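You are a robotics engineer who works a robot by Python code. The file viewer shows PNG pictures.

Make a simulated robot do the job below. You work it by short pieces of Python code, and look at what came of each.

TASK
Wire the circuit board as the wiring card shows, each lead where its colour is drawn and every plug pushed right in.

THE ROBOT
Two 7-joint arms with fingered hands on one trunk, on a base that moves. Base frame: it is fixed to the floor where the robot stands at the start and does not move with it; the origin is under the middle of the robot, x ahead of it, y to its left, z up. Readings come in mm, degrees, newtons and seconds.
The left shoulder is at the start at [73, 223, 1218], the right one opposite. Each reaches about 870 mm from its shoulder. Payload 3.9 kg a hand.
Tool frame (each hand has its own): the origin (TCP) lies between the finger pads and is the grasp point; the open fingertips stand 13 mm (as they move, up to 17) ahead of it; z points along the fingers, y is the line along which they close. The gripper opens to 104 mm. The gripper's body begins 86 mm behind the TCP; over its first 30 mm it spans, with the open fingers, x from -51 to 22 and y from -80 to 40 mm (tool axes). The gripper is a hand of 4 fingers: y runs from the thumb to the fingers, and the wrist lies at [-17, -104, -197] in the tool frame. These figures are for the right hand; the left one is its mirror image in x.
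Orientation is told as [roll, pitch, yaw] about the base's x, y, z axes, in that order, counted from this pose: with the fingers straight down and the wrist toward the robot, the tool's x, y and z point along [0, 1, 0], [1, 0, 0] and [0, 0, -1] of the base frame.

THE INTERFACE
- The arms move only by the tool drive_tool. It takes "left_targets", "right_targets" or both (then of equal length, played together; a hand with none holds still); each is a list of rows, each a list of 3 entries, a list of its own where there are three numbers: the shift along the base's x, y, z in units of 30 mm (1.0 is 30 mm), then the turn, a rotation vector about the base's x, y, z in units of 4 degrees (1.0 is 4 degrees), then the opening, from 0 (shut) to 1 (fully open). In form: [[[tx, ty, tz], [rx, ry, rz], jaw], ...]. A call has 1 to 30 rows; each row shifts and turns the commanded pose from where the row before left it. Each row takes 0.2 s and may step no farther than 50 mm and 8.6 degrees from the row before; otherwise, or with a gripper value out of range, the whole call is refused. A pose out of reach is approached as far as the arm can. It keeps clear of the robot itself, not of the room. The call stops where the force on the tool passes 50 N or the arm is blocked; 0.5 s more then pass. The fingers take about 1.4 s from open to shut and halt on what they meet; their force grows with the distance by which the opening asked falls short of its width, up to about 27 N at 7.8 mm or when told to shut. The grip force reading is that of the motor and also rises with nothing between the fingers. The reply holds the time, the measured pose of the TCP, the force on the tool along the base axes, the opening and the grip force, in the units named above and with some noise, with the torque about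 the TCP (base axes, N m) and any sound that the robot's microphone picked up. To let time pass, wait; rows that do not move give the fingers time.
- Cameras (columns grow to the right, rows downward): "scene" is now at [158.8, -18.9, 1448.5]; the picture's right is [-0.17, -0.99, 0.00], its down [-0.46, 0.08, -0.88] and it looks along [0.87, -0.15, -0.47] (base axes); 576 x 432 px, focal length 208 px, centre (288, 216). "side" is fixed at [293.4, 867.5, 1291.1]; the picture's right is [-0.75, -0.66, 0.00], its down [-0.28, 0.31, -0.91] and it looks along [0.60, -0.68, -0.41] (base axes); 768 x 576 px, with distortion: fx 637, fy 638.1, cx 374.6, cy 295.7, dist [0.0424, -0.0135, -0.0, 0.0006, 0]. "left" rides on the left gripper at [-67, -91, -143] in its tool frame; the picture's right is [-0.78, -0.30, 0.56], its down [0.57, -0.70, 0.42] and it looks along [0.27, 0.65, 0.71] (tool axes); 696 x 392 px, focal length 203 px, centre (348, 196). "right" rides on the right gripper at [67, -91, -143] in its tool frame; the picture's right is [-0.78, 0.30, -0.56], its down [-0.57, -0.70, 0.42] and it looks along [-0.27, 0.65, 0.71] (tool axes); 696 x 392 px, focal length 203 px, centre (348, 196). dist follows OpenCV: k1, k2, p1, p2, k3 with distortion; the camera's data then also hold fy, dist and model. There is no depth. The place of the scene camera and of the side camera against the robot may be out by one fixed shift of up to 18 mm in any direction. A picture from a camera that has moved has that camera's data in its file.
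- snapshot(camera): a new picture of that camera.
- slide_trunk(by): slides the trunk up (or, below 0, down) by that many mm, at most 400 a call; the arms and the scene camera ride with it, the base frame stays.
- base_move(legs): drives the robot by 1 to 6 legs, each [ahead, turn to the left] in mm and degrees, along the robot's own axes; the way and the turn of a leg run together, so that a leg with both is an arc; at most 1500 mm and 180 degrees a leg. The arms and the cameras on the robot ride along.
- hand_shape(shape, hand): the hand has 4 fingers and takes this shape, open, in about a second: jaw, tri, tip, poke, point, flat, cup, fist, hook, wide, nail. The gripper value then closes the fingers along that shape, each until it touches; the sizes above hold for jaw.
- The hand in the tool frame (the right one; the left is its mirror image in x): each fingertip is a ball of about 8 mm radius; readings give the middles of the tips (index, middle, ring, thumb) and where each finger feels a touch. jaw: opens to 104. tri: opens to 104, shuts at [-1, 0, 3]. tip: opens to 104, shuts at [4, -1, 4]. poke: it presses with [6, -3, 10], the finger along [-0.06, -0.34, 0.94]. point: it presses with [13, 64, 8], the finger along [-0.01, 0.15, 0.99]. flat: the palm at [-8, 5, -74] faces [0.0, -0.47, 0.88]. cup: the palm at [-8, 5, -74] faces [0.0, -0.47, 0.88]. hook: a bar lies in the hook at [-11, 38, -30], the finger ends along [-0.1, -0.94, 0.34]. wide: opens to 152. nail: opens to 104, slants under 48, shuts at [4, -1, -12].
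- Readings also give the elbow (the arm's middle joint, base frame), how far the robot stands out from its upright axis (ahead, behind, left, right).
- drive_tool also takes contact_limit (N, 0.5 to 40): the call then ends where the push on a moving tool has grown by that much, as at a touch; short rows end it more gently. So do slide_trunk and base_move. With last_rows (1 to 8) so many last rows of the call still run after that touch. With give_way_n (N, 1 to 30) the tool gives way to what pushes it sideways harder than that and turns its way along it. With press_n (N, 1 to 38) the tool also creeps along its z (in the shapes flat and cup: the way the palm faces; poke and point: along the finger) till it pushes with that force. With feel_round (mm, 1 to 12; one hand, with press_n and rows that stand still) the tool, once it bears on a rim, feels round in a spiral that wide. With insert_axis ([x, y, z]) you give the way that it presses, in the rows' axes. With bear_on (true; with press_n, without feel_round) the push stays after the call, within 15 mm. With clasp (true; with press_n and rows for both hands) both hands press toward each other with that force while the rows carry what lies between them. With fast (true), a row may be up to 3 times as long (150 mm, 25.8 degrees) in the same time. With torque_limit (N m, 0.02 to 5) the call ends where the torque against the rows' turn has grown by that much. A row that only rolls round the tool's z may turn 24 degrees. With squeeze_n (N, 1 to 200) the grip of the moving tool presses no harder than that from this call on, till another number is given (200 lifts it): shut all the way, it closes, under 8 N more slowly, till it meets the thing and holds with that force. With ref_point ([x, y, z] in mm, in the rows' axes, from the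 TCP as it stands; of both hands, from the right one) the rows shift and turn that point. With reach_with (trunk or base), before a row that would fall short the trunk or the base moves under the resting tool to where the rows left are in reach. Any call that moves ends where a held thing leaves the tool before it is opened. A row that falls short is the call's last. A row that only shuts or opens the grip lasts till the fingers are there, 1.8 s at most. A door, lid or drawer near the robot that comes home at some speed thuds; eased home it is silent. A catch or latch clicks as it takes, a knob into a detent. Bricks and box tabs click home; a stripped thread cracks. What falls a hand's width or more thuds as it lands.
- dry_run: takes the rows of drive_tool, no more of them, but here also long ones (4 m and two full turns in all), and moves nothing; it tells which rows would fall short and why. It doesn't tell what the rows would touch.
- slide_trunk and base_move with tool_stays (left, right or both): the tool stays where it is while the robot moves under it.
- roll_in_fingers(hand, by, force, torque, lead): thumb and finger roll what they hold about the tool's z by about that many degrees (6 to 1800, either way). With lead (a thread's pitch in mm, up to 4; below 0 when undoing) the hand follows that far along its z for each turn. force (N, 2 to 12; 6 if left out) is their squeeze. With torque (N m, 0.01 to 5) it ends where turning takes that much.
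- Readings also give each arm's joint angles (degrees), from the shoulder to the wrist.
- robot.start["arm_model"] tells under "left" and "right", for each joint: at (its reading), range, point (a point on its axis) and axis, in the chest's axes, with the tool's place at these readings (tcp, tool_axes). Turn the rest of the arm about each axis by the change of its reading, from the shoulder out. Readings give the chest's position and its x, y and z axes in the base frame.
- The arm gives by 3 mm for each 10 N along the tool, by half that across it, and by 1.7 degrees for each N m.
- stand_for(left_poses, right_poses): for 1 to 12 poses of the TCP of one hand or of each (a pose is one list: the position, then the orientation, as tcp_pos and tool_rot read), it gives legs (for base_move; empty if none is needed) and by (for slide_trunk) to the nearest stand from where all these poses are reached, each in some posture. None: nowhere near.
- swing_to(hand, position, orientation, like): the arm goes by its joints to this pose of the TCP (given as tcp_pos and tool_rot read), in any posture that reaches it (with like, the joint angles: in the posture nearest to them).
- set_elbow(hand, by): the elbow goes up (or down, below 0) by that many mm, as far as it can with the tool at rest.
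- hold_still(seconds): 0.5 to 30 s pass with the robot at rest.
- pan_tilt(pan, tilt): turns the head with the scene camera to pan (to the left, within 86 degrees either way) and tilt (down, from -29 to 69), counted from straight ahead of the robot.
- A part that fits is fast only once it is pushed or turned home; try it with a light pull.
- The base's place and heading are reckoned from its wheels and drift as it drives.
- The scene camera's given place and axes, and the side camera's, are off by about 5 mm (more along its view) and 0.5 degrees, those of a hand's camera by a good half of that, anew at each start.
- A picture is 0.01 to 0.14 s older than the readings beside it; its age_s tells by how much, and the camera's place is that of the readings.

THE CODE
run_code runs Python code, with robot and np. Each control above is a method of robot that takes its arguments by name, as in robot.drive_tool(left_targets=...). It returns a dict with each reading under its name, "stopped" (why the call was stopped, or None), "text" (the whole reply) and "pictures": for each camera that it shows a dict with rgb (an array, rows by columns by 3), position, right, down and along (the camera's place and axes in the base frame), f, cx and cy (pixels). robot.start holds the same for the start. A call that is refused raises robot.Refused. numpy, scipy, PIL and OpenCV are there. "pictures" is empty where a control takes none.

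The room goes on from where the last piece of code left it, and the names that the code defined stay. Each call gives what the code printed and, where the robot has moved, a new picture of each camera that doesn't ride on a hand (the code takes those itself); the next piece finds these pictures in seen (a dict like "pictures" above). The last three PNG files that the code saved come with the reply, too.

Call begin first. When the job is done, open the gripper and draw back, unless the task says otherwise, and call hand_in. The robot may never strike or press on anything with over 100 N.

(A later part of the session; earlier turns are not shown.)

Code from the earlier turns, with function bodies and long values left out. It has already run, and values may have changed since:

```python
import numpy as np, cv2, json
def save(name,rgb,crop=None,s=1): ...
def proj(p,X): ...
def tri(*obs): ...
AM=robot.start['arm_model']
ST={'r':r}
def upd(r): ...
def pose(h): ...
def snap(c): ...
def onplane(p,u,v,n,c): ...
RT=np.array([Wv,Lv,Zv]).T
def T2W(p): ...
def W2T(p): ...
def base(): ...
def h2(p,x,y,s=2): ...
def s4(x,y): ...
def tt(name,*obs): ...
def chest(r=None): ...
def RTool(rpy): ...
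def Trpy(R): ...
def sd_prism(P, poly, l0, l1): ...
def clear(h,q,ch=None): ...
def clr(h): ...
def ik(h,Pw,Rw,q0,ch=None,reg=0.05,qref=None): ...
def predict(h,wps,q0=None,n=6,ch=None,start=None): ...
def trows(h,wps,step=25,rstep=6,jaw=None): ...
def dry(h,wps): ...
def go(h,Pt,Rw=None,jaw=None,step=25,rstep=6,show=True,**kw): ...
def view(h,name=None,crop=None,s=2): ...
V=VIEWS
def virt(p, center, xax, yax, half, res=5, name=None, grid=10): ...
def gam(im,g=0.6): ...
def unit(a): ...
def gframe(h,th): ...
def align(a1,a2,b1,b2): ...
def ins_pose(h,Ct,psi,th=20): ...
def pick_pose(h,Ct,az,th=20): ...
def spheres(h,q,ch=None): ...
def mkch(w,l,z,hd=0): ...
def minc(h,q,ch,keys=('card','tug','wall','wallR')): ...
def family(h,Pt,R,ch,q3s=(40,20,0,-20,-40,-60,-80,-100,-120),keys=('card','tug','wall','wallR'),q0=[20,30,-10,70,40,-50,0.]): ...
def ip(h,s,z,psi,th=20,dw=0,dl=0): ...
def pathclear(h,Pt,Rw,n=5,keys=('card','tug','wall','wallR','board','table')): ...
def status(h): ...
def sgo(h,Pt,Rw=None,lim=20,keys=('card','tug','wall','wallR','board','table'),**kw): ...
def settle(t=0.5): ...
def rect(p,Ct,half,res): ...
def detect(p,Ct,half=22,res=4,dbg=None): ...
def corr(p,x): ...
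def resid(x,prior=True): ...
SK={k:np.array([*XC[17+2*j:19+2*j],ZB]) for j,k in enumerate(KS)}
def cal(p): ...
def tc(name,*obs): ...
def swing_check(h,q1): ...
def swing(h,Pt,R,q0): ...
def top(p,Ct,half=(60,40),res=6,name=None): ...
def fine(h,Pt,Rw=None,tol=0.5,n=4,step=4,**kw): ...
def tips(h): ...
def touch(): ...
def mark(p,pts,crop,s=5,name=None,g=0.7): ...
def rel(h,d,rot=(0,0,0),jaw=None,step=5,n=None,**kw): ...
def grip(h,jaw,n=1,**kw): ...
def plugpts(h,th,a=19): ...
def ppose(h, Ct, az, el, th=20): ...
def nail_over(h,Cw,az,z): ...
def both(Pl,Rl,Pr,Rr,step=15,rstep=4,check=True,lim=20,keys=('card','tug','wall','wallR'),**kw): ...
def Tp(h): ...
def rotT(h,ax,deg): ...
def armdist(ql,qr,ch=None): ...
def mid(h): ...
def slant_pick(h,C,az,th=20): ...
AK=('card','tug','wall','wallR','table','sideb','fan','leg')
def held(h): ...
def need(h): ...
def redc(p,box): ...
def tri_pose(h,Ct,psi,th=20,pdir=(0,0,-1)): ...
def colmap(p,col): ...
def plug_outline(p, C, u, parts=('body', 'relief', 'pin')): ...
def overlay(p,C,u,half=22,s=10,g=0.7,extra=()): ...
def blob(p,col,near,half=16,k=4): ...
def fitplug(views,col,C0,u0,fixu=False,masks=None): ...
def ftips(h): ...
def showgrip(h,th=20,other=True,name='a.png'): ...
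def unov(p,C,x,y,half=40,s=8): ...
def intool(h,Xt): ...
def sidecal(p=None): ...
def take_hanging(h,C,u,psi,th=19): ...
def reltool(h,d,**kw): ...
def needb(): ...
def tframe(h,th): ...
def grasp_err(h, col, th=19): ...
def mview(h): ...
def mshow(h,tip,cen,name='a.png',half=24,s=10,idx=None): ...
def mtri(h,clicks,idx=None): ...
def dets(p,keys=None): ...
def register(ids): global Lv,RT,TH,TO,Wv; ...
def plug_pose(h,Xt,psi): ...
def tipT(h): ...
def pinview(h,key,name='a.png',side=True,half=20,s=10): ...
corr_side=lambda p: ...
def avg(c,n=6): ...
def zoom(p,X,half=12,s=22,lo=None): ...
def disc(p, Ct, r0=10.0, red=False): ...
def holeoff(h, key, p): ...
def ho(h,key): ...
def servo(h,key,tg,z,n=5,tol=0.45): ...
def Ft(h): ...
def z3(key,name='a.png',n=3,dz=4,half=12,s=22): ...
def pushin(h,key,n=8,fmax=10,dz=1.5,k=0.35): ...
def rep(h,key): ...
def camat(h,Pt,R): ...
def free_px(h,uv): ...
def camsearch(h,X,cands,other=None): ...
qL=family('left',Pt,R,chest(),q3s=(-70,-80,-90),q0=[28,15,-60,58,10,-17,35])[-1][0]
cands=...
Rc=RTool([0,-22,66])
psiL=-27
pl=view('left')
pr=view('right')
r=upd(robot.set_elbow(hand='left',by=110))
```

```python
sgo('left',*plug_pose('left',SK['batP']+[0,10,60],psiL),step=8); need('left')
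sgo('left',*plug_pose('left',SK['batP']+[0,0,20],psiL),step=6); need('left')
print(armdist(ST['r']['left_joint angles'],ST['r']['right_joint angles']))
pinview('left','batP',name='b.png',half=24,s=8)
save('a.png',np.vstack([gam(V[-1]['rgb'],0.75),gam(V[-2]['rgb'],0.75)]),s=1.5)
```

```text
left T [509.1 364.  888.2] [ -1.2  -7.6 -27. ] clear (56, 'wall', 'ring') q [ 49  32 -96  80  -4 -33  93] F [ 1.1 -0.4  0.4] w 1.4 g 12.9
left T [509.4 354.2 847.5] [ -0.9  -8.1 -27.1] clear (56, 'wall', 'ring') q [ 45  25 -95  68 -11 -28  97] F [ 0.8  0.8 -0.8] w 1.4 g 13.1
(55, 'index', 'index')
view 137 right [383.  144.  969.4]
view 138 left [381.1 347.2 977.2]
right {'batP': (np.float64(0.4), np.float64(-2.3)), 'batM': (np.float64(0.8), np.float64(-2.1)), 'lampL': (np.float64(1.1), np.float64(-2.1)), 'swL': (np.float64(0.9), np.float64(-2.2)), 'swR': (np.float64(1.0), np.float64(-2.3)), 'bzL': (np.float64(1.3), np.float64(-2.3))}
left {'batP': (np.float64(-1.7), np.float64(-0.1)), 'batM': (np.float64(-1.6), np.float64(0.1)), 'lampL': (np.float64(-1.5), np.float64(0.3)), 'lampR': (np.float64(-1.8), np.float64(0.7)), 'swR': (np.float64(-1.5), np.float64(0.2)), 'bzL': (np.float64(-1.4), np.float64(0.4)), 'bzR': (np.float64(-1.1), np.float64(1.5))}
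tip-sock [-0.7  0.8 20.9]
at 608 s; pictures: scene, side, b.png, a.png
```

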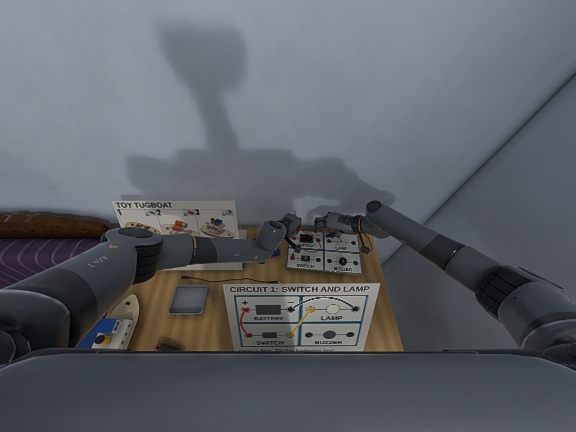

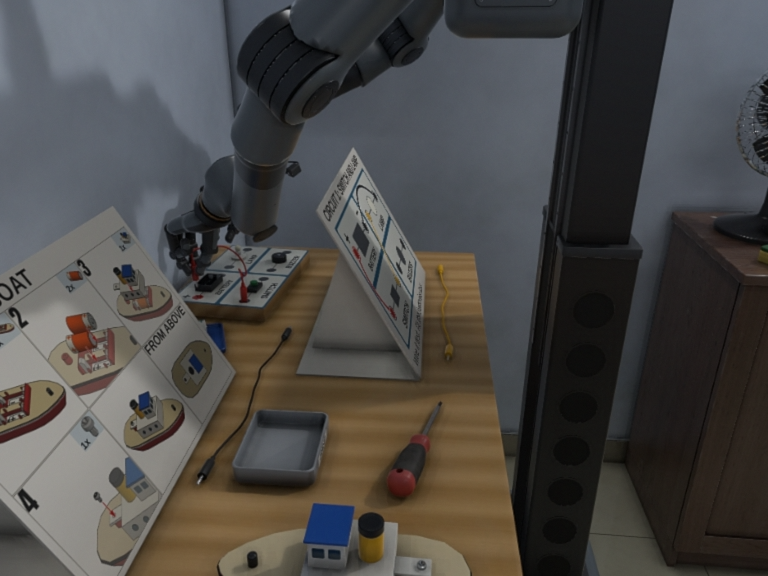

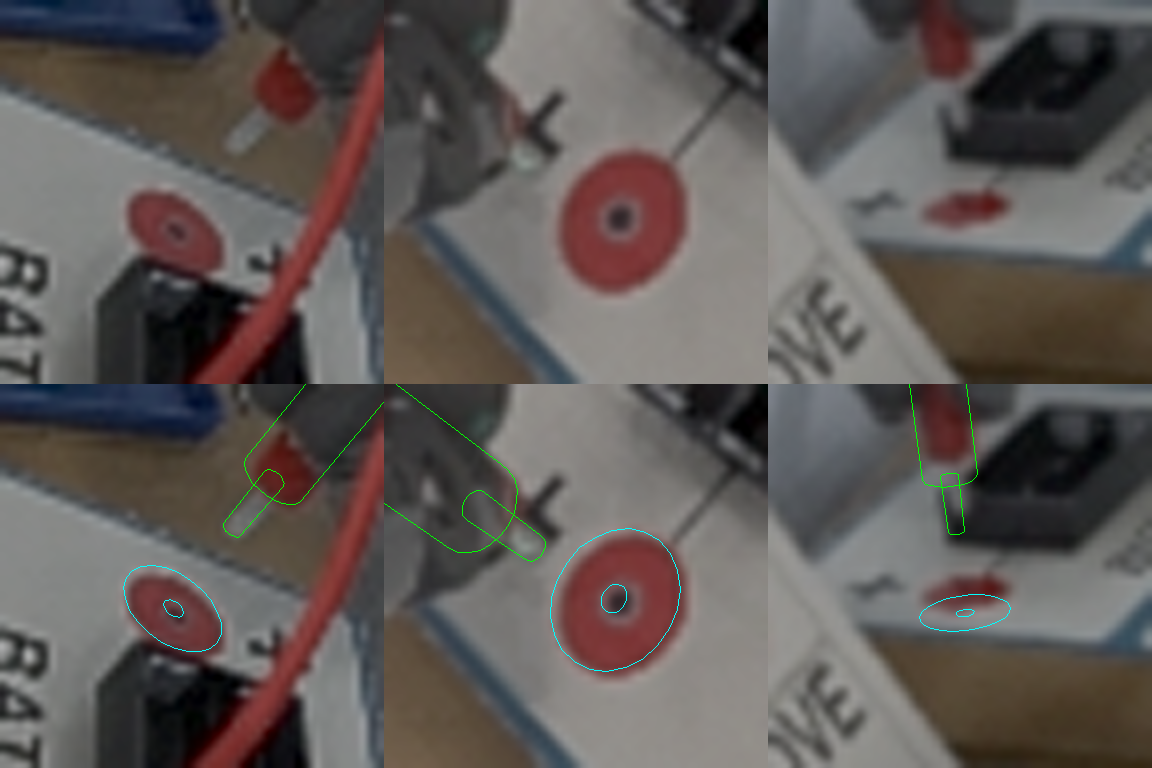

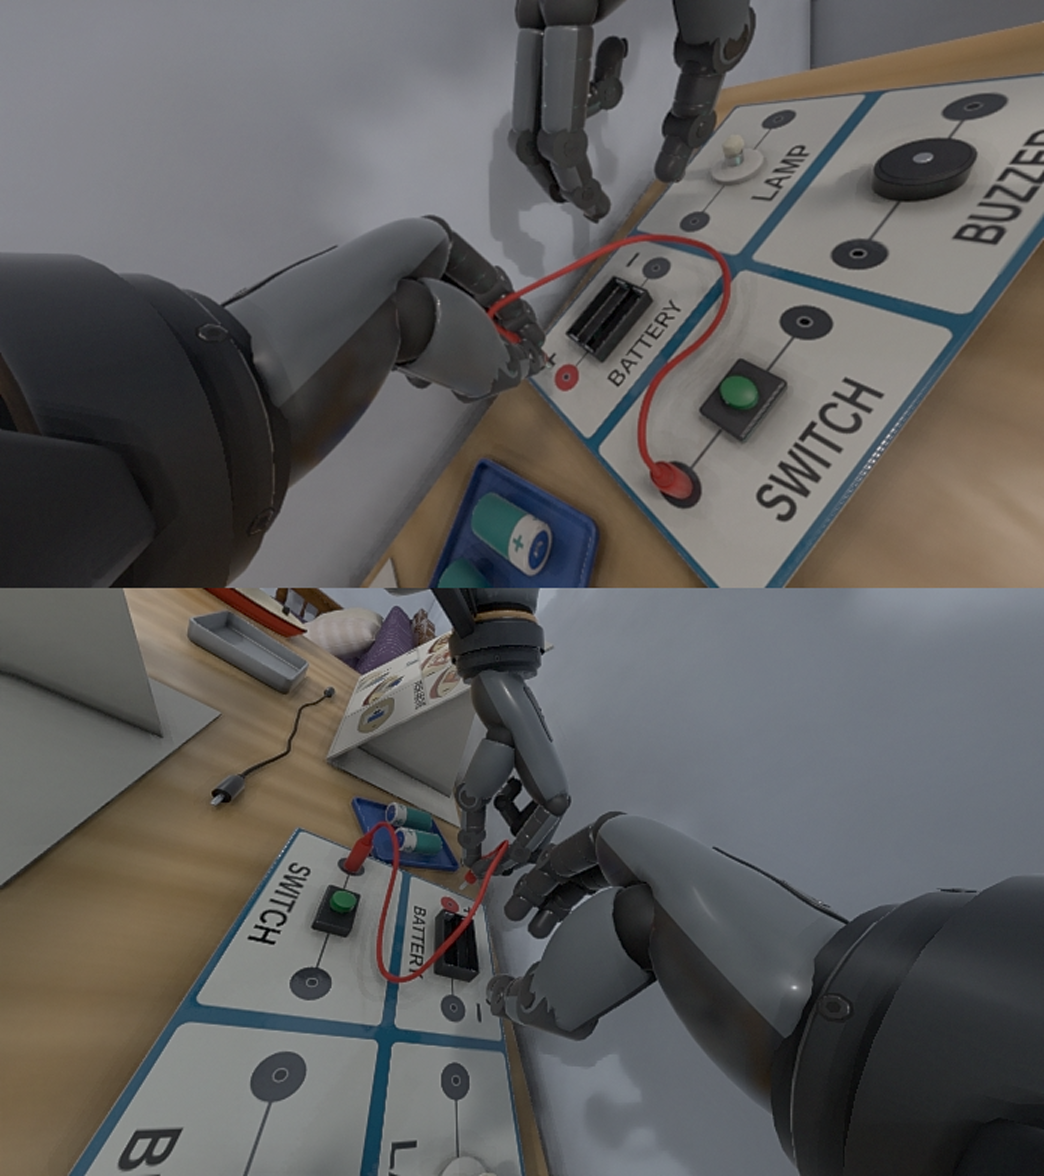

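```python
LK={}
def look(h,key,half=13,s=20,n=3,dz=5,name='a.png',side=True):
    settle(); ims=[]; LK['c']=[]; LK['key']=key
    for c in ('left','right')+(('side',) if side else ()):
        p=dict(avg(c,n)); d=None
        if c!='side':
            d=disc(p,SK[key])
            if d is not None and d[1]>=25: off=d[0]-SK[key]
            else:
                dd=dets(p); ks=sorted(dd,key=lambda k:np.linalg.norm(SK[k]-SK[key]))[:2]; off=np.mean([dd[k][1]-SK[k] for k in ks],axis=0) if ks else np.zeros(3); d=(None,ks)
            p['position']=p['position']-RT@off; print(c,'off',off.round(1),d[1])
        else: p['position']=p['position']-RT@LK.get('soff',np.zeros(3))
        im,cr=zoom(p,SK[key]+[0,0,dz],half,s); im=im.copy(); LK['c'].append((p,cr,half))
        f=lambda X: tuple(np.round((proj(p,T2W(X))-cr[:2]+.5)*s).astype(int))
        for z in (0,5,10,15,20,25): cv2.circle(im,f(SK[key]+[0,0,z]),3 if z==0 else 2,(0,255,0),-1)
        if c=='side':
            for t in np.linspace(0,2*np.pi,9): cv2.circle(im,f(SK[key]+10*np.array([np.cos(t),np.sin(t),0])),1,(0,255,255),-1)
        ims.append(im)
    save(name,np.hstack(ims)); rep(h,key)
def pintri(*clicks):
    obs=[]
    for (p,(x0,y0,s),half),ck in zip(LK['c'],clicks):
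        if ck is None: continue
        obs.append((p,x0+(ck[0]%(2*half*s)+.5)/s-.5,y0+(ck[1]+.5)/s-.5))
    X,e=tri(*obs); d=W2T(X)-SK[LK['key']]; print('pin-hole',d.round(1),e); return d
LK['soff']=np.array([0,0,4.6])
Pt,R=plug_pose('left',SK['batP']+[-1.5,0,7],psiL); go('left',Pt,R,step=4,show=False)
look('left','batP')
```

```text
left off [ 0.2 -0.5  0. ] 66
right off [ 0.5 -2.2  0. ] 56
tip-sock [-0.8  0.   6.2] F [ 0.1  0.1 -0. ] g 13.0 w 1.4 [[-3.9, 5.2, 3.9], [6.1, 8.0, 4.5], None, [-0.4, 0.6, 3.4]]
at 609 s; pictures: scene, side, a.png
```

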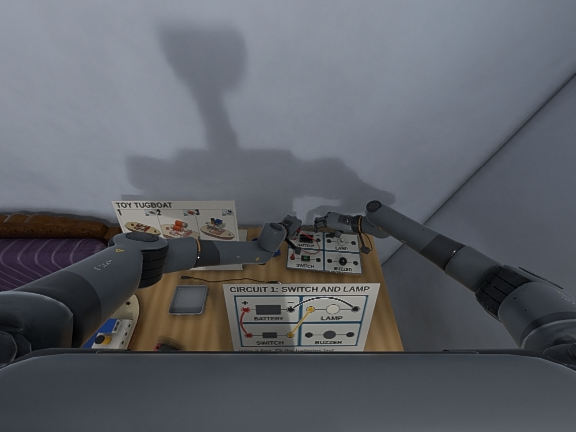

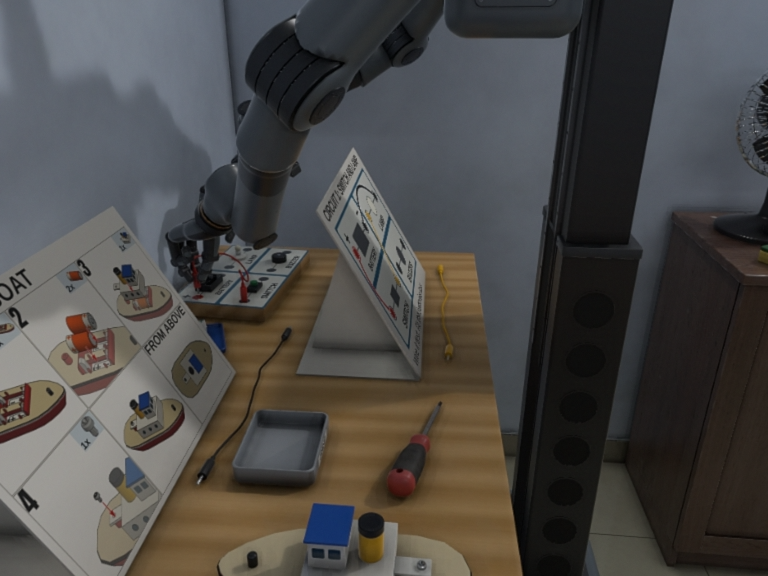

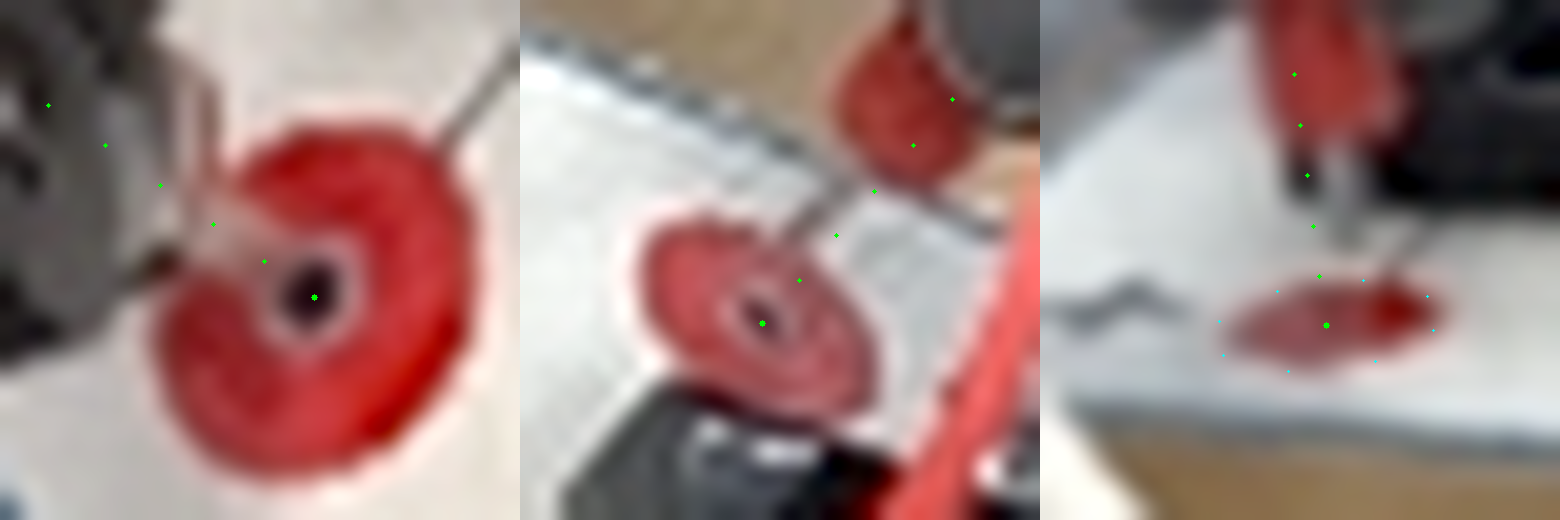

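```python
d=pintri((258,256),(785,245),(1342,245))
pintri((258,256),(785,245),None)
pintri((258,256),None,(1342,245))
print('body end'); pintri(None,(885,135),(1328,125))
```

```text
pin-hole [-2.5 -0.1  8.1] [0.3, 0.4, 0.1]
pin-hole [-2.5 -0.1  8. ] [0.4, 0.4]
pin-hole [-2.4 -0.1  8.3] [0.1, 0.1]
body end
pin-hole [-2.4 -0.2 20.1] [0.1, 0.1]
at 609 s; pictures: none, as the robot has not moved
```

```python
LK['soff']=np.array([-0.8,0,4.6])
rel('left',[2.5,0.1,-5],step=1); look('left','batP')
```

```text
left off [-1.3 -0.3  0. ] 68
right off [ 0.5 -2.1  0. ] 50
tip-sock [0.5 1.7 2.3] F [ 0.2 -0.  -0.2] g 13.3 w 1.4 [[-4.1, 4.6, 4.2], [7.0, 7.9, 4.3], None, [-0.1, 0.5, 2.9]]
at 612 s; pictures: scene, side, a.png
```

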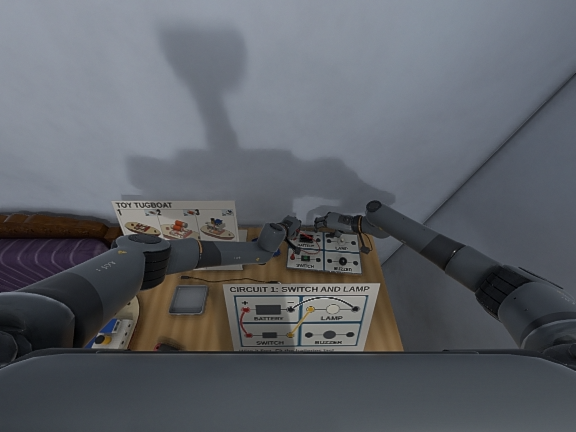

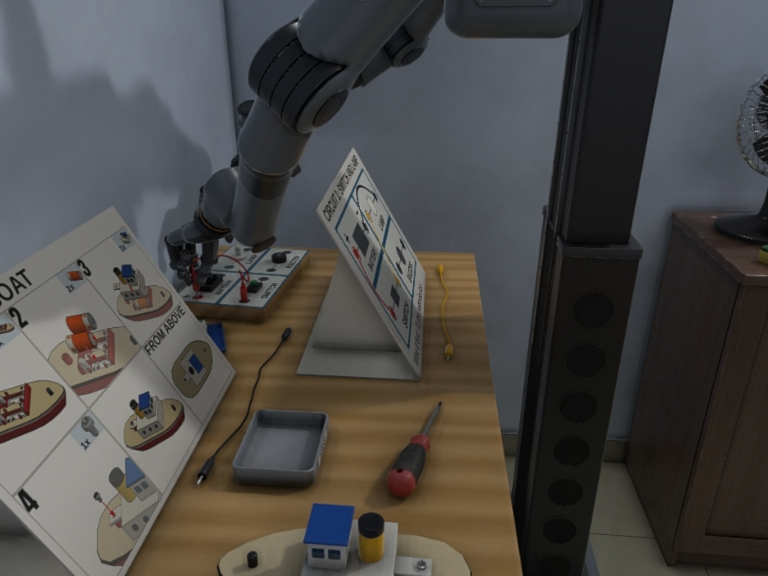

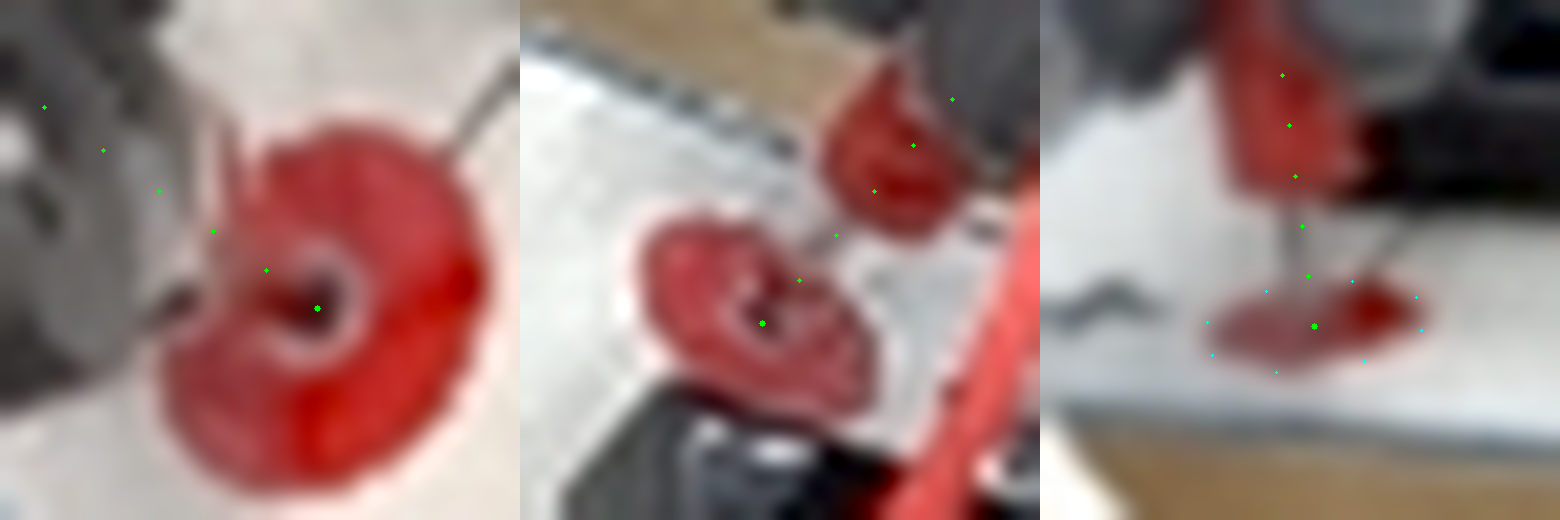

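```python
print([c[1] for c in LK['c']])
pintri(None,(875,180),(1292,178))
pintri((272,285),(772,290),(1303,298))
```

```text
[(353, 230, 20), (288, 195, 20), (184, 281, 20)]
pin-hole [ 0.   0.9 15.2] [0.0, 0.0]
pin-hole [0.1 0.7 3. ] [0.5, 0.8, 0.4]
at 612 s; pictures: none, as the robot has not moved
```

```python
rel('left',[0,-0.8,-2],step=0.7,contact_limit=2); rep('left','batP')
rel('left',[0,0,-5],step=0.6,contact_limit=2); look('left','batP')
```

```text
tip-sock [ 0.9 -0.2 -1. ] F [-0.  -0.4  0.5] g 13.0 w 1.4 [[-3.5, 4.9, 3.6], [6.5, 7.8, 4.8], None, [0.6, 0.9, 2.1]]
  stop: stopped in row 9 (left hand): the force on the tool changed by as much as was asked; the commanded pose now li
left off [-1.4 -0.5  0. ] 63
right off [ 0.5 -1.9  0. ] 29
tip-sock [ 1.   0.  -4.1] F [0.2 0.5 0.8] g 13.5 w 1.4 [[-4.5, 5.3, 2.5], [7.2, 8.2, 4.2], None, [-0.4, 0.9, 2.8]]
at 616 s; pictures: scene, side, a.png
```

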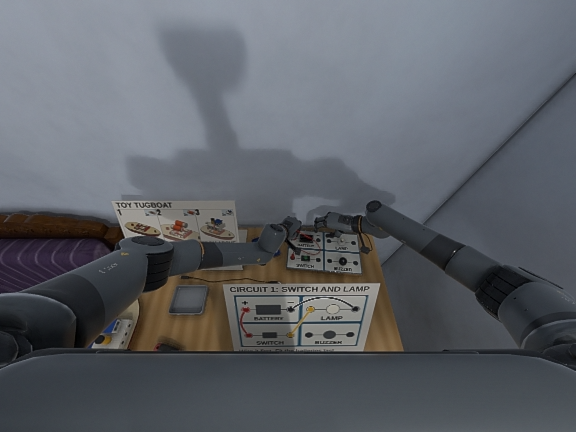

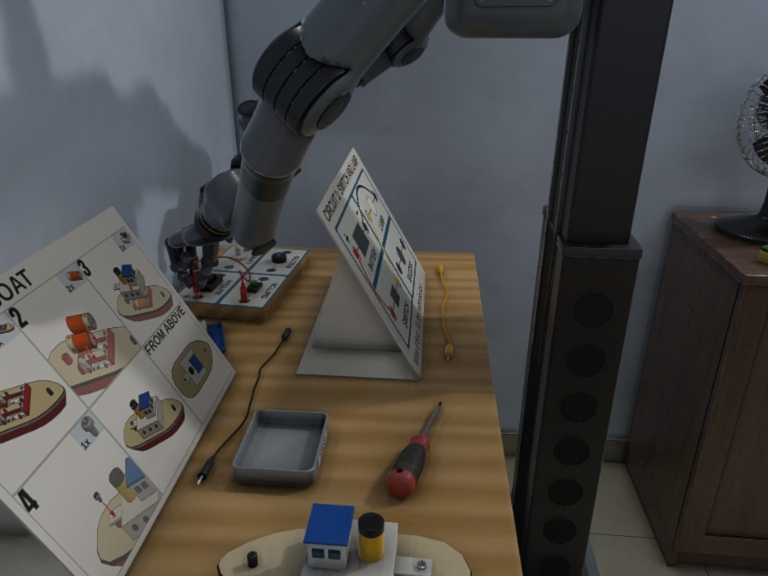

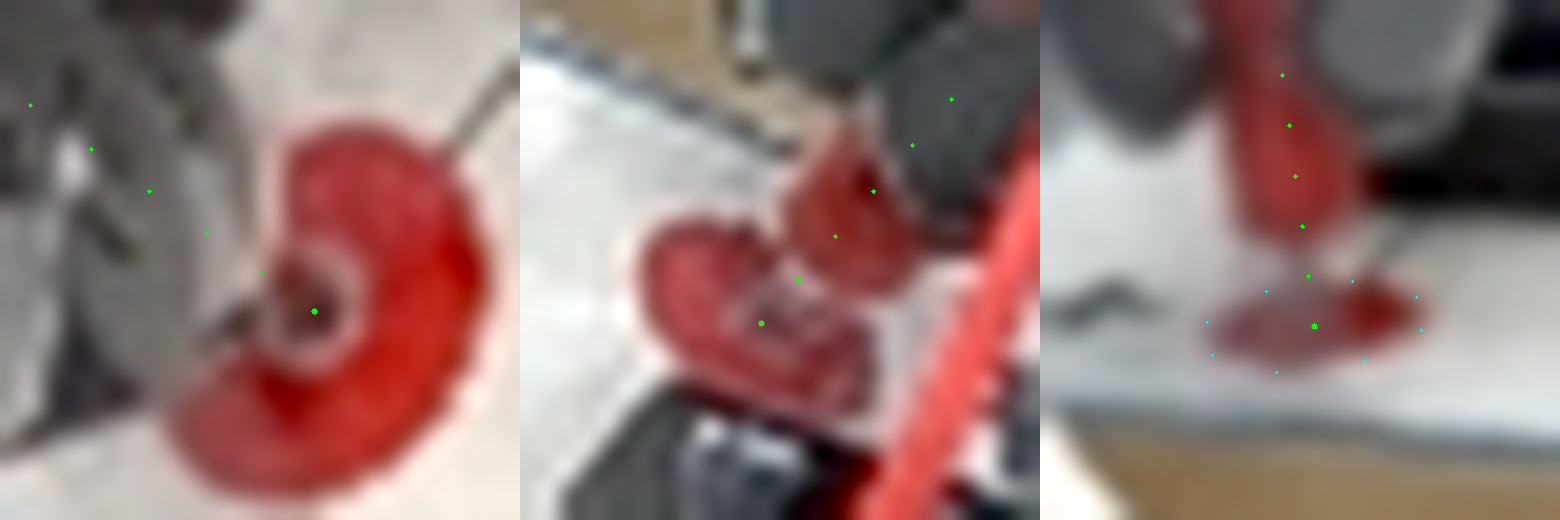

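```python
def pushin(h,key,n=14,fmax=10.5,dz=1.5,k=0.3,fafter=9):
    snapd=False
    for i in range(n):
        F=Ft(h); lat=np.clip(F[:2]*k,-0.8,0.8)
        r=rel(h,[lat[0],lat[1],-dz],step=0.8); r2=settle(); rep(h,key)
        if 'snap' in r['text'] or 'snap' in r2['text']: snapd=True; print('SNAP')
        if Ft(h)[2]>(fafter if snapd else fmax) or not held(h): break
    return snapd
s=pushin('left','batP',fmax=13); print(s); status('left')
A=z3('batP',half=16,s=16)
```

```text
tip-sock [ 2.7 -1.8 -3.6] F [-0.3  0.8  2.2] g 13.0 w 1.4 [[-4.4, 5.4, 2.8], [7.6, 8.0, 3.6], None, [-0.4, 1.2, 3.2]]
tip-sock [ 0.7  0.2 -7.8] F [ 0.1 -0.2  1.4] g 13.0 w 1.4 [[-4.3, 5.5, 3.7], [7.4, 8.0, 4.2], None, [0.6, 0.5, 2.9]]
tip-sock [ 1.3 -0.5 -8. ] F [-0.1  0.3  3. ] g 12.8 w 1.4 [[-4.0, 6.3, 3.9], [7.0, 8.5, 4.4], None, [0.1, 0.9, 3.7]]
tip-sock [ 1.7 -1.5 -8.6] F [-1.2  0.7  6.1] g 12.8 w 1.4 [[-3.6, 4.8, 3.3], [7.0, 8.0, 4.0], None, [0.2, 1.3, 2.9]]
tip-sock [ 1.6 -1.4 -9.1] F [-0.5 -0.   6.4] g 12.9 w 1.4 [[-3.8, 4.8, 4.2], [6.7, 8.2, 3.8], None, [0.0, 1.3, 3.5]]
tip-sock [ 0.2 -0.8 -9.8] F [-1.2  0.1  8.7] g 12.9 w 1.5 [[-3.6, 5.0, 4.3], [7.0, 8.4, 4.8], None, [0.1, 0.7, 2.6]]
tip-sock [  0.1  -0.3 -11.7] F [-0.6  0.2  6.6] g 13.0 w 1.9 [[-3.5, 6.9, 4.3], [7.6, 9.0, 4.3], None, [0.0, 0.8, 2.7]]
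  >> heard: snap
tip-sock [  0.   -0.6 -13.8] F [-1.   0.1  7.1] g 13.5 w 1.9 [[-4.0, 6.0, 4.7], [7.3, 8.4, 4.0], None, [-0.2, 1.3, 3.2]]
SNAP
tip-sock [  0.5  -1.4 -15.3] F [-0.6  0.5  7.5] g 13.1 w 1.9 [[-4.1, 4.6, 3.7], [6.9, 8.1, 4.3], None, [0.5, 0.9, 3.5]]
tip-sock [  0.5  -1.5 -15.6] F [-1.6  1.3 10.9] g 12.5 w 2.0 [[-4.5, 5.3, 4.0], [7.2, 8.2, 5.2], None, [1.1, 1.5, 3.4]]
True
left T [510.7 351.8 811.2] [ -1.2  -7.9 -27.1] clear (42, 'card', 'fore') q [ 40  18 -92  55 -18 -22  98] F [-1.6  1.3 10.9] w 2.0 g 12.5
at 627 s; pictures: scene, side, a.png
```

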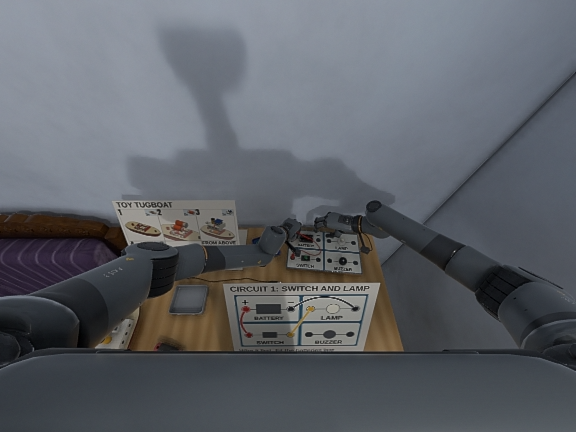

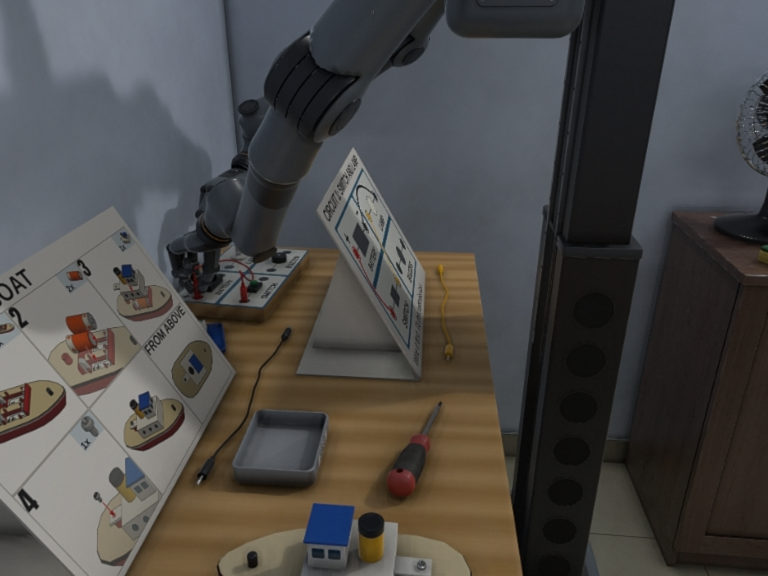

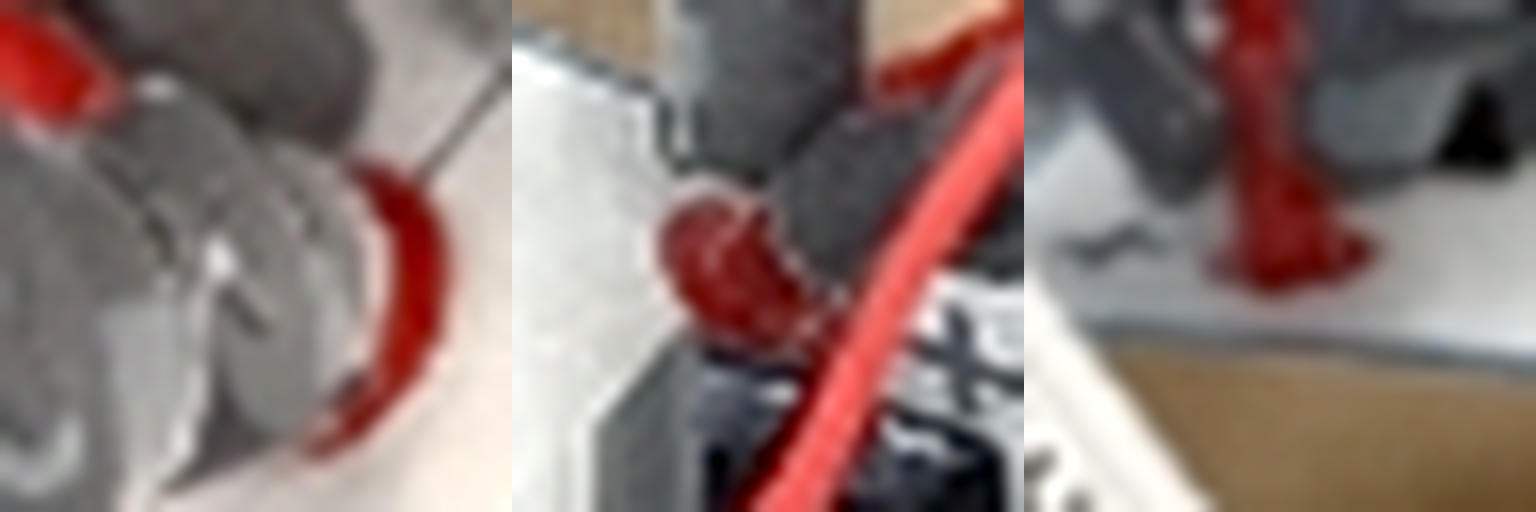

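```python
def release(h,key,op=0.22):
    for i in range(10):
        F=Ft(h); lat=np.clip(F[:2]*0.3,-0.8,0.8)
        rel(h,[lat[0],lat[1],1.2],step=1.2); settle()
        if Ft(h)[2]<-0.7: break
    rep(h,key)
    grip(h,op); settle(); rep(h,key)
    m=1 if h=='right' else -1; ax=RT.T@pose(h)[1]@np.array([-m,0,0.]); ax[2]=0; ax=unit(ax)
    rel(h,ax*4+[0,0,14],step=3,contact_limit=3); grip(h,0.32)
    rel(h,ax*24+[0,0,35],step=5,contact_limit=3); status(h)
release('left','batP')
rel('left',[-10,20,40],step=8,contact_limit=3); status('left')
A=z3('batP',half=42,s=6,dz=20,name='b.png')
save('a.png',np.vstack([gam(A[0]['rgb'],0.75),gam(A[1]['rgb'],0.75)]),s=1.5)
```

```text
tip-sock [ -0.7   1.  -14.6] F [-0.3 -1.2 -1.5] g 13.6 w 1.5 [[-2.9, 6.2, 5.9], [7.4, 7.7, 4.9], None, [0.4, 0.8, 3.3]]
tip-sock [ -0.4  -0.5 -13.9] F [ 0.1  0.1 -0.1] g 0.0 w 24.6 None
left T [522.9 378.3 861.2] [ -1.3  -7.6 -27. ] clear (43, 'wall', 'ring') q [ 46  29 -95  71  -8 -27  94] F [-0.5 -0.3  0.7] w 33.6 g 0.0
left T [513.5 397.1 903.4] [ -1.3  -7.6 -27.1] clear (53, 'wall', 'ring') q [ 49  38 -95  85  -4 -32  92] F [-0.4  0.5  0.6] w 33.6 g 0.0
at 642 s; pictures: scene, side, b.png, a.png
```

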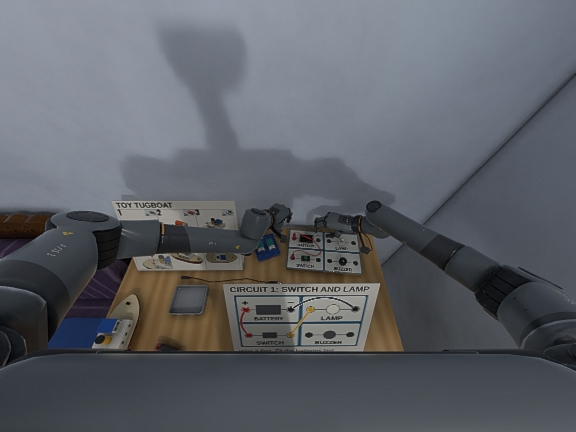

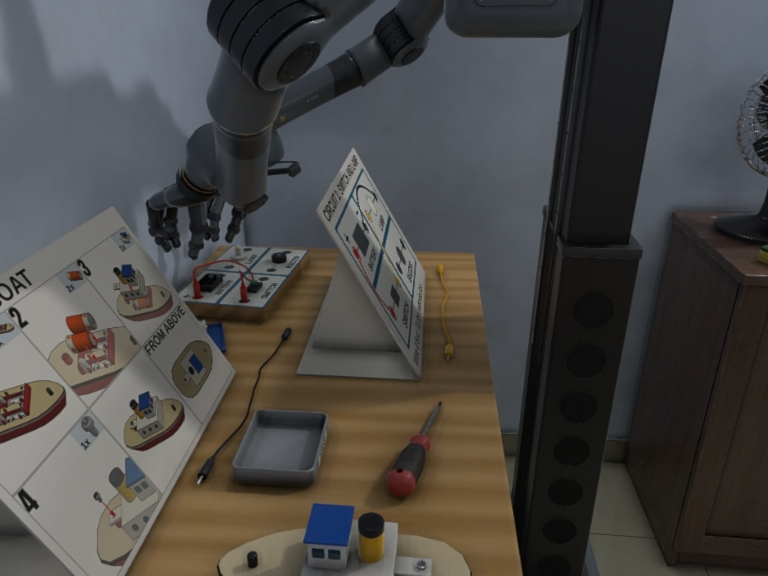

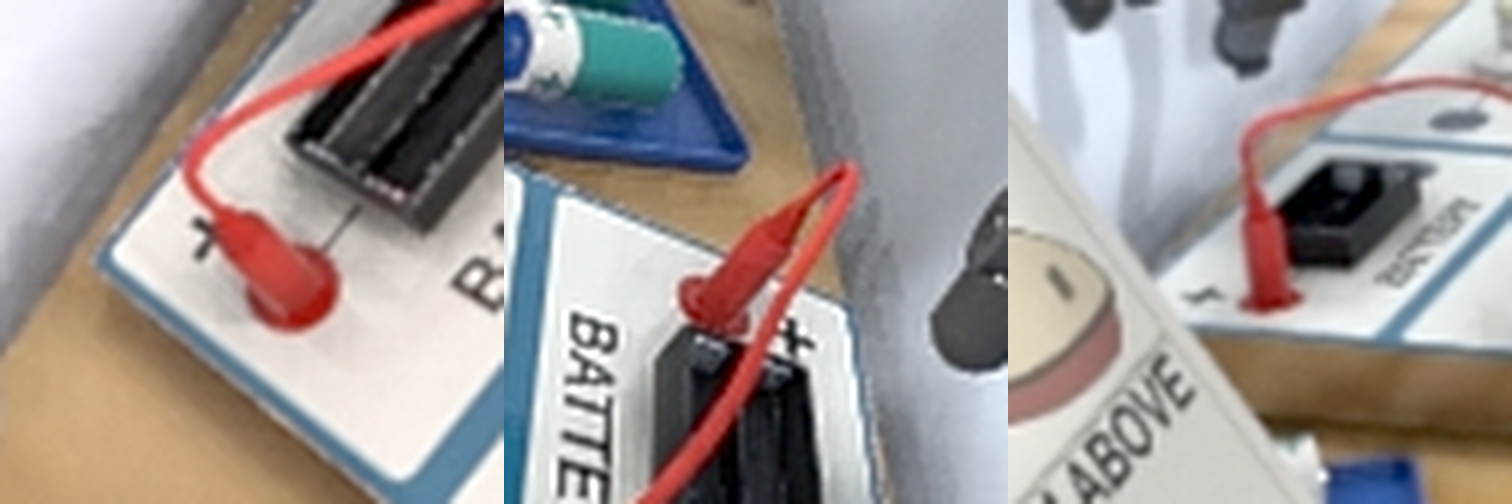

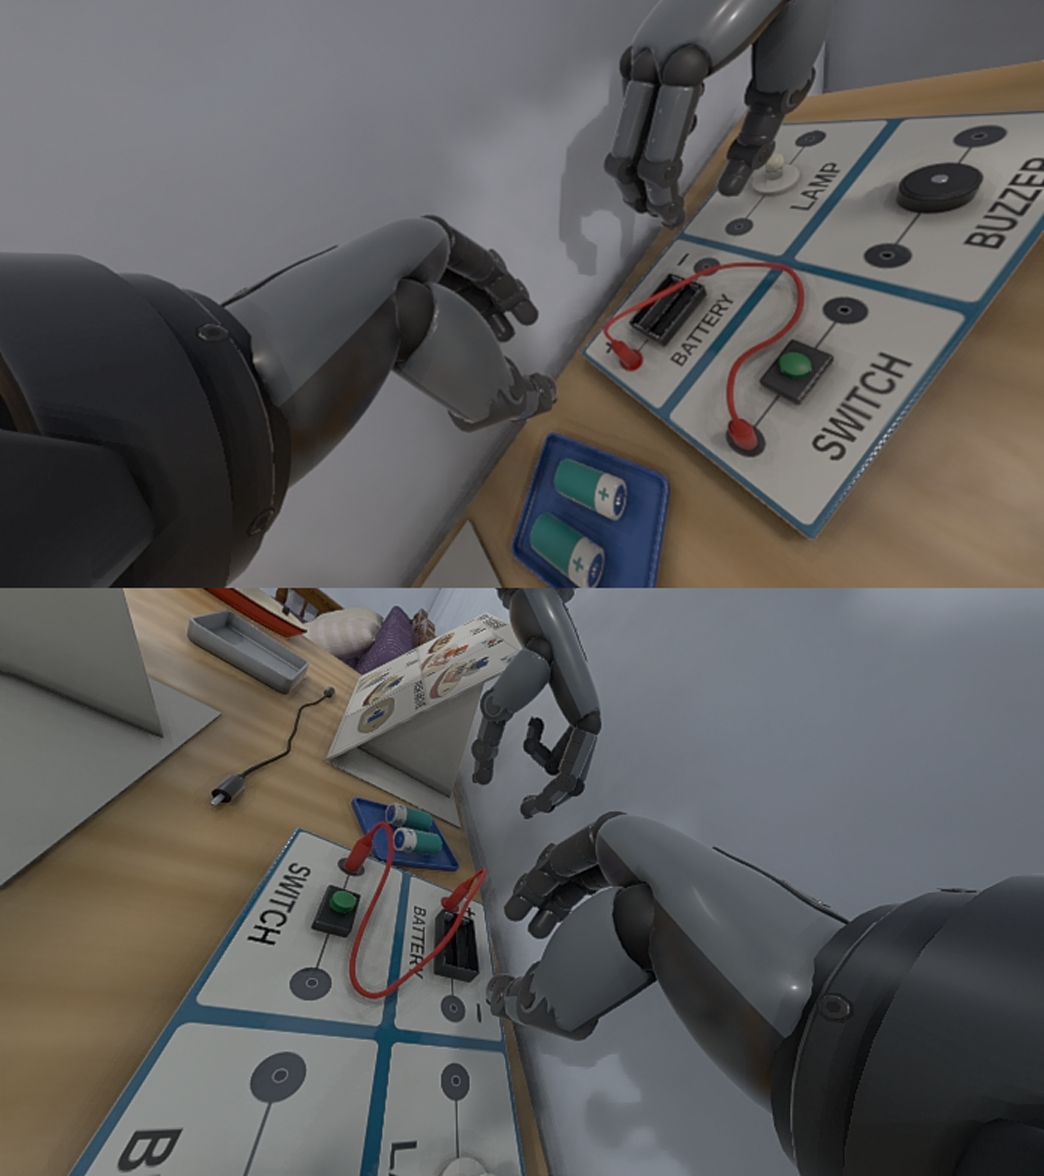

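```python
sgo('left',[440,470,1050],RTool([0,0,-30]),step=15)
sgo('right',[440,230,960],RTool([0,-10,66]),step=15); sgo('right',[420,230,1080],RTool([10,0,70]),step=15)
c0,C0=chest()
for h,Pt in (('left',[58,466,776]),('right',[66,115,776])):
  for bw in (-43,-120,-190,-255):
    for cz in (1407,1305):
        ch=mkch(bw+2,384,cz); m=1 if h=='right' else -1
        f=family(h,Pt,RTool([0,0,-m*12]),ch,q3s=(20,0,-20,-40,-60,-80),q0=[-10,30,-10,80,20,-50,0])
        print(h,bw,cz,[(tuple(q.round(0).astype(int).tolist()),c[0],c[2]) for q,c in f][::2])
print(np.array(AM['left']['range']))
```

```text
left T [ 439.2  470.3 1048.3] [ -0.   -0.3 -29.8] clear (98, 'tug', 'ring') q [  67   68 -103  127   18  -42   80] F [ 0.6 -0.3  0.2] w 33.5 g 0.0
right T [439.1 232.3 959.5] [ 0.  -9.8 65.9] clear (82, 'card', 'cam') q [ 41  70 -78 111  90 -16 -33] F [-0.8 -0.1  0.4] w 34.3 g 0.0
right T [ 422.2  229.  1079.8] [ 9.8 -0.3 70. ] clear (85, 'wall', 'housing') q [ 52  79 -69 120 106 -42 -28] F [ 0.2 -0.1 -0.3] w 34.3 g 0.1
left -43 1407 [((-55, 16, -40, 107, 112, 36, -99), 19, 'index'), ((-15, 37, -80, 106, 133, 74, -74), 19, 'index')]
left -43 1305 [((-42, 40, -60, 129, 124, 65, -96), 19, 'index')]
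left -120 1407 [((-60, -7, -20, 105, 136, 16, -143), 19, 'index'), ((-22, 32, -60, 107, 136, 62, -90), 19, 'index')]
left -120 1305 [((-41, 31, -60, 112, -62, -59, 92), 19, 'index')]
left -190 1407 [((-48, -5, -20, 103, 142, 26, -145), 19, 'index'), ((-11, 32, -60, 104, 147, 63, -92), 19, 'index')]
left -190 1305 [((-55, 0, -40, 108, -63, -38, 60), 19, 'index'), ((-7, 41, -80, 114, -38, -77, 103), 19, 'index')]
left -255 1407 [((-35, -3, -20, 99, 146, 35, -143), 19, 'index'), ((0, 32, -60, 99, 156, 63, -94), 19, 'index')]
left -255 1305 [((-40, 1, -40, 106, -52, -48, 57), 19, 'index'), ((4, 41, -80, 112, -27, -77, 103), 19, 'index')]
right -43 1407 [((-57, 34, -20, 110, 135, 21, -101), 16, 'index'), ((-28, 61, -60, 112, 130, 51, -66), 16, 'index')]
right -43 1305 [((-58, 61, -40, 115, -72, -40, 123), 16, 'index'), ((-25, 77, -80, 117, -62, -61, 136), 16, 'index')]
right -120 1407 [((-55, -18, 0, 106, 18, -20, -32), 16, 'index'), ((-41, 43, -40, 93, -67, -31, 116), 16, 'index'), ((-12, 62, -80, 96, -54, -51, 136), 16, 'index')]
right -120 1305 [((-49, 59, -40, 118, -54, -41, 107), 16, 'index'), ((-14, 78, -80, 120, -50, -58, 130), 16, 'index')]
right -190 1407 [((-45, -17, 0, 101, 1, -23, -15), 16, 'index'), ((-33, 41, -40, 93, -51, -31, 101), 16, 'index'), ((-4, 61, -80, 95, -44, -49, 130), 16, 'index')]
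right -190 1305 [((-53, 18, -20, 119, -26, -32, 42), 16, 'index'), ((-22, 71, -60, 119, -39, -51, 113), 16, 'index')]
right -255 1407 [((-34, -14, 0, 96, -9, -26, -1), 16, 'index'), ((-24, 38, -40, 91, -38, -33, 89), 16, 'index'), ((4, 59, -80, 93, -35, -46, 125), 16, 'index')]
right -255 1305 [((-41, 18, -20, 116, -20, -40, 40), 16, 'index'), ((-12, 68, -60, 117, -27, -50, 106), 16, 'index')]
[[ -66.  170.]
 [ -23.  147.]
 [-147.  147.]
 [   2.  144.]
 [-164.  164.]
 [-115.  115.]
 [-172.  172.]]
at 649 s; pictures: scene, side
```

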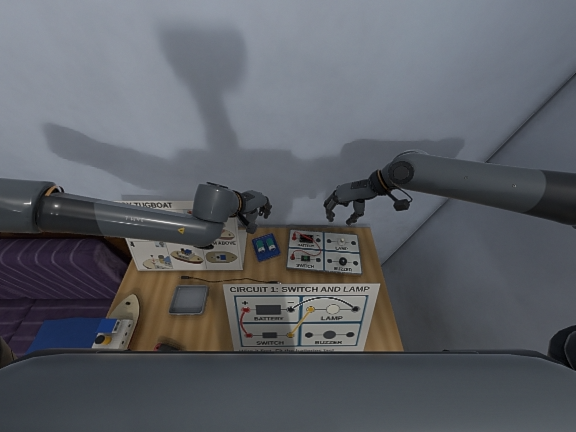

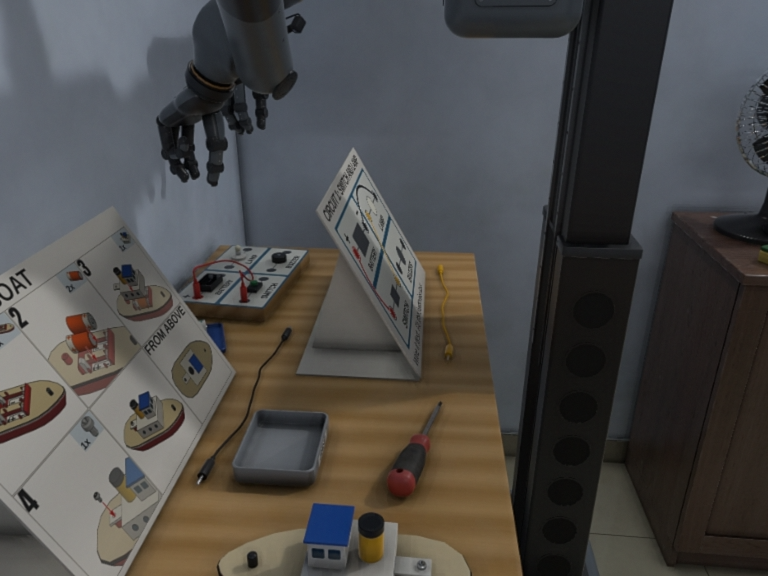

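```python
for i in range(62,101):
    p=V[i]
    if 'tcp' in p: print(i,p['hand'],W2T(p['tcp']),Trpy(p['R']))
print(len(V))
```

```text
62 left [140.7 681.1 845.7] [-19.6   0.    0.3]
63 right [ 189.2  588.  1187.4] [  0.2 -14.9  50.3]
64 left [159.4 604.6 845.9] [-23.6  -5.9   0.6]
65 right [ 188.7  587.7 1186.3] [  0.1 -14.9  50.3]
66 left [159.5 604.7 845.9] [-23.6  -5.9   0.5]
67 right [ 188.6  587.6 1186.4] [  0.2 -14.9  50.3]
68 left [159.5 604.7 845.9] [-23.6  -5.9   0.5]
69 right [ 188.6  587.6 1186.4] [  0.2 -14.9  50.3]
70 left [ 284.3  636.7 1261.5] [ -0.4 -24.3 -32.3]
71 right [ 238.6  445.9 1128. ] [ -0.3 -10.2  39.9]
72 left [ 284.4  636.7 1261.4] [ -0.4 -24.3 -32.3]
73 right [ 238.7  445.9 1128. ] [ -0.3 -10.1  39.9]
74 left [ 328.9  496.6 1391. ] [  0.3 -35.1 -39.8]
75 right [ 247.8  324.5 1112.2] [20.3 -0.1 40.3]
76 right [ 367.8  410.7 1119.6] [ 19.8  -0.1 -10.1]
77 right [ 337.5  437.6 1118.9] [20.   0.  30.4]
78 right [ 311.1  484.1 1117.7] [17.9  6.7 30. ]
79 right [ 309.   486.  1119.1] [17.9  6.7 30. ]
80 right [ 309.  486. 1119.] [17.9  6.7 30. ]
81 right [ 309.  486. 1119.] [17.9  6.7 30. ]
82 left [ 329.2  510.3 1205.9] [-10.2   0.2 -30. ]
83 right [ 326.1  305.9 1193.7] [14.9 -0.1 44.9]
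84 right [ 326.   305.8 1193.7] [15.  -0.1 45. ]
85 left [ 329.1  510.2 1205.7] [-10.2   0.2 -30. ]
86 left [ 433.2  500.7 1204.5] [-10.2   0.2 -30. ]
87 right [ 434.1  316.8 1191.1] [15.   0.1 44.9]
88 right [469.1 295.8 978.6] [19.  -0.1 30. ]
89 left [ 436.5  438.6 1253.6] [-10.1   0.1 -30. ]
90 right [457.4 363.7 987.5] [20.3 -0.2 30. ]
91 right [430.9 414.  985.9] [16.   4.4 29.7]
92 right [433.  414.3 984.3] [16.   4.4 29.7]
93 right [433.  414.2 984.3] [16.   4.4 29.7]
94 right [433.  414.2 984.3] [16.   4.4 29.7]
95 left [ 439.4  480.9 1052.5] [ -9.8  -0.1 -34.6]
96 left [ 439.4  480.9 1052.6] [ -9.8  -0.1 -34.6]
97 left [ 439.5  480.8 1052.6] [ -9.8  -0.1 -34.6]
98 right [ 438.7  329.8 1055. ] [14.9  0.2 35.1]
99 right [ 438.8  329.8 1054.9] [14.9  0.2 35.1]
100 right [ 438.8  329.8 1054.9] [14.9  0.2 35.1]
149
at 649 s; pictures: none, as the robot has not moved
```

```python
sgo('left',[420,520,1170],RTool([0,-15,-30]),step=15)
sgo('right',[420,230,1170],RTool([5,-10,50]),step=15)
print(W2T(ST['r']['left_elbow']),W2T(ST['r']['right_elbow']))
c0,C0=chest()
for d in (0,70,140,213):
    ch=(c0-C0[:,0]*d,C0); print(d,[minc(h,ST['r'][h+'_joint angles'],ch,AK) for h in ('left','right')])
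```

```text
left T [ 419.9  520.7 1169.8] [  0.3 -14.4 -29.9] clear (151, 'wall', 'ring') q [  80   96 -113  144    0  -31   91] F [ 0.3 -0.8 -0.6] w 33.5 g 0.1
right T [ 416.7  229.8 1171.5] [ 5.  -9.5 50. ] clear (72, 'wallR', 'upper') q [ 52  98 -68 141  79 -23  12] F [0.2 0.2 0.1] w 34.3 g 0.0
[ 128.   876.4 1479.3] [ 106.2 -117.  1462.6]
0 [(150, 'wall', 'ring'), (72, 'wallR', 'upper')]
70 [(161, 'card', 'thumb'), (72, 'wallR', 'upper')]
140 [(146, 'card', 'thumb'), (72, 'wallR', 'upper')]
213 [(161, 'card', 'thumb'), (72, 'wallR', 'upper')]
at 653 s; pictures: scene, side
```

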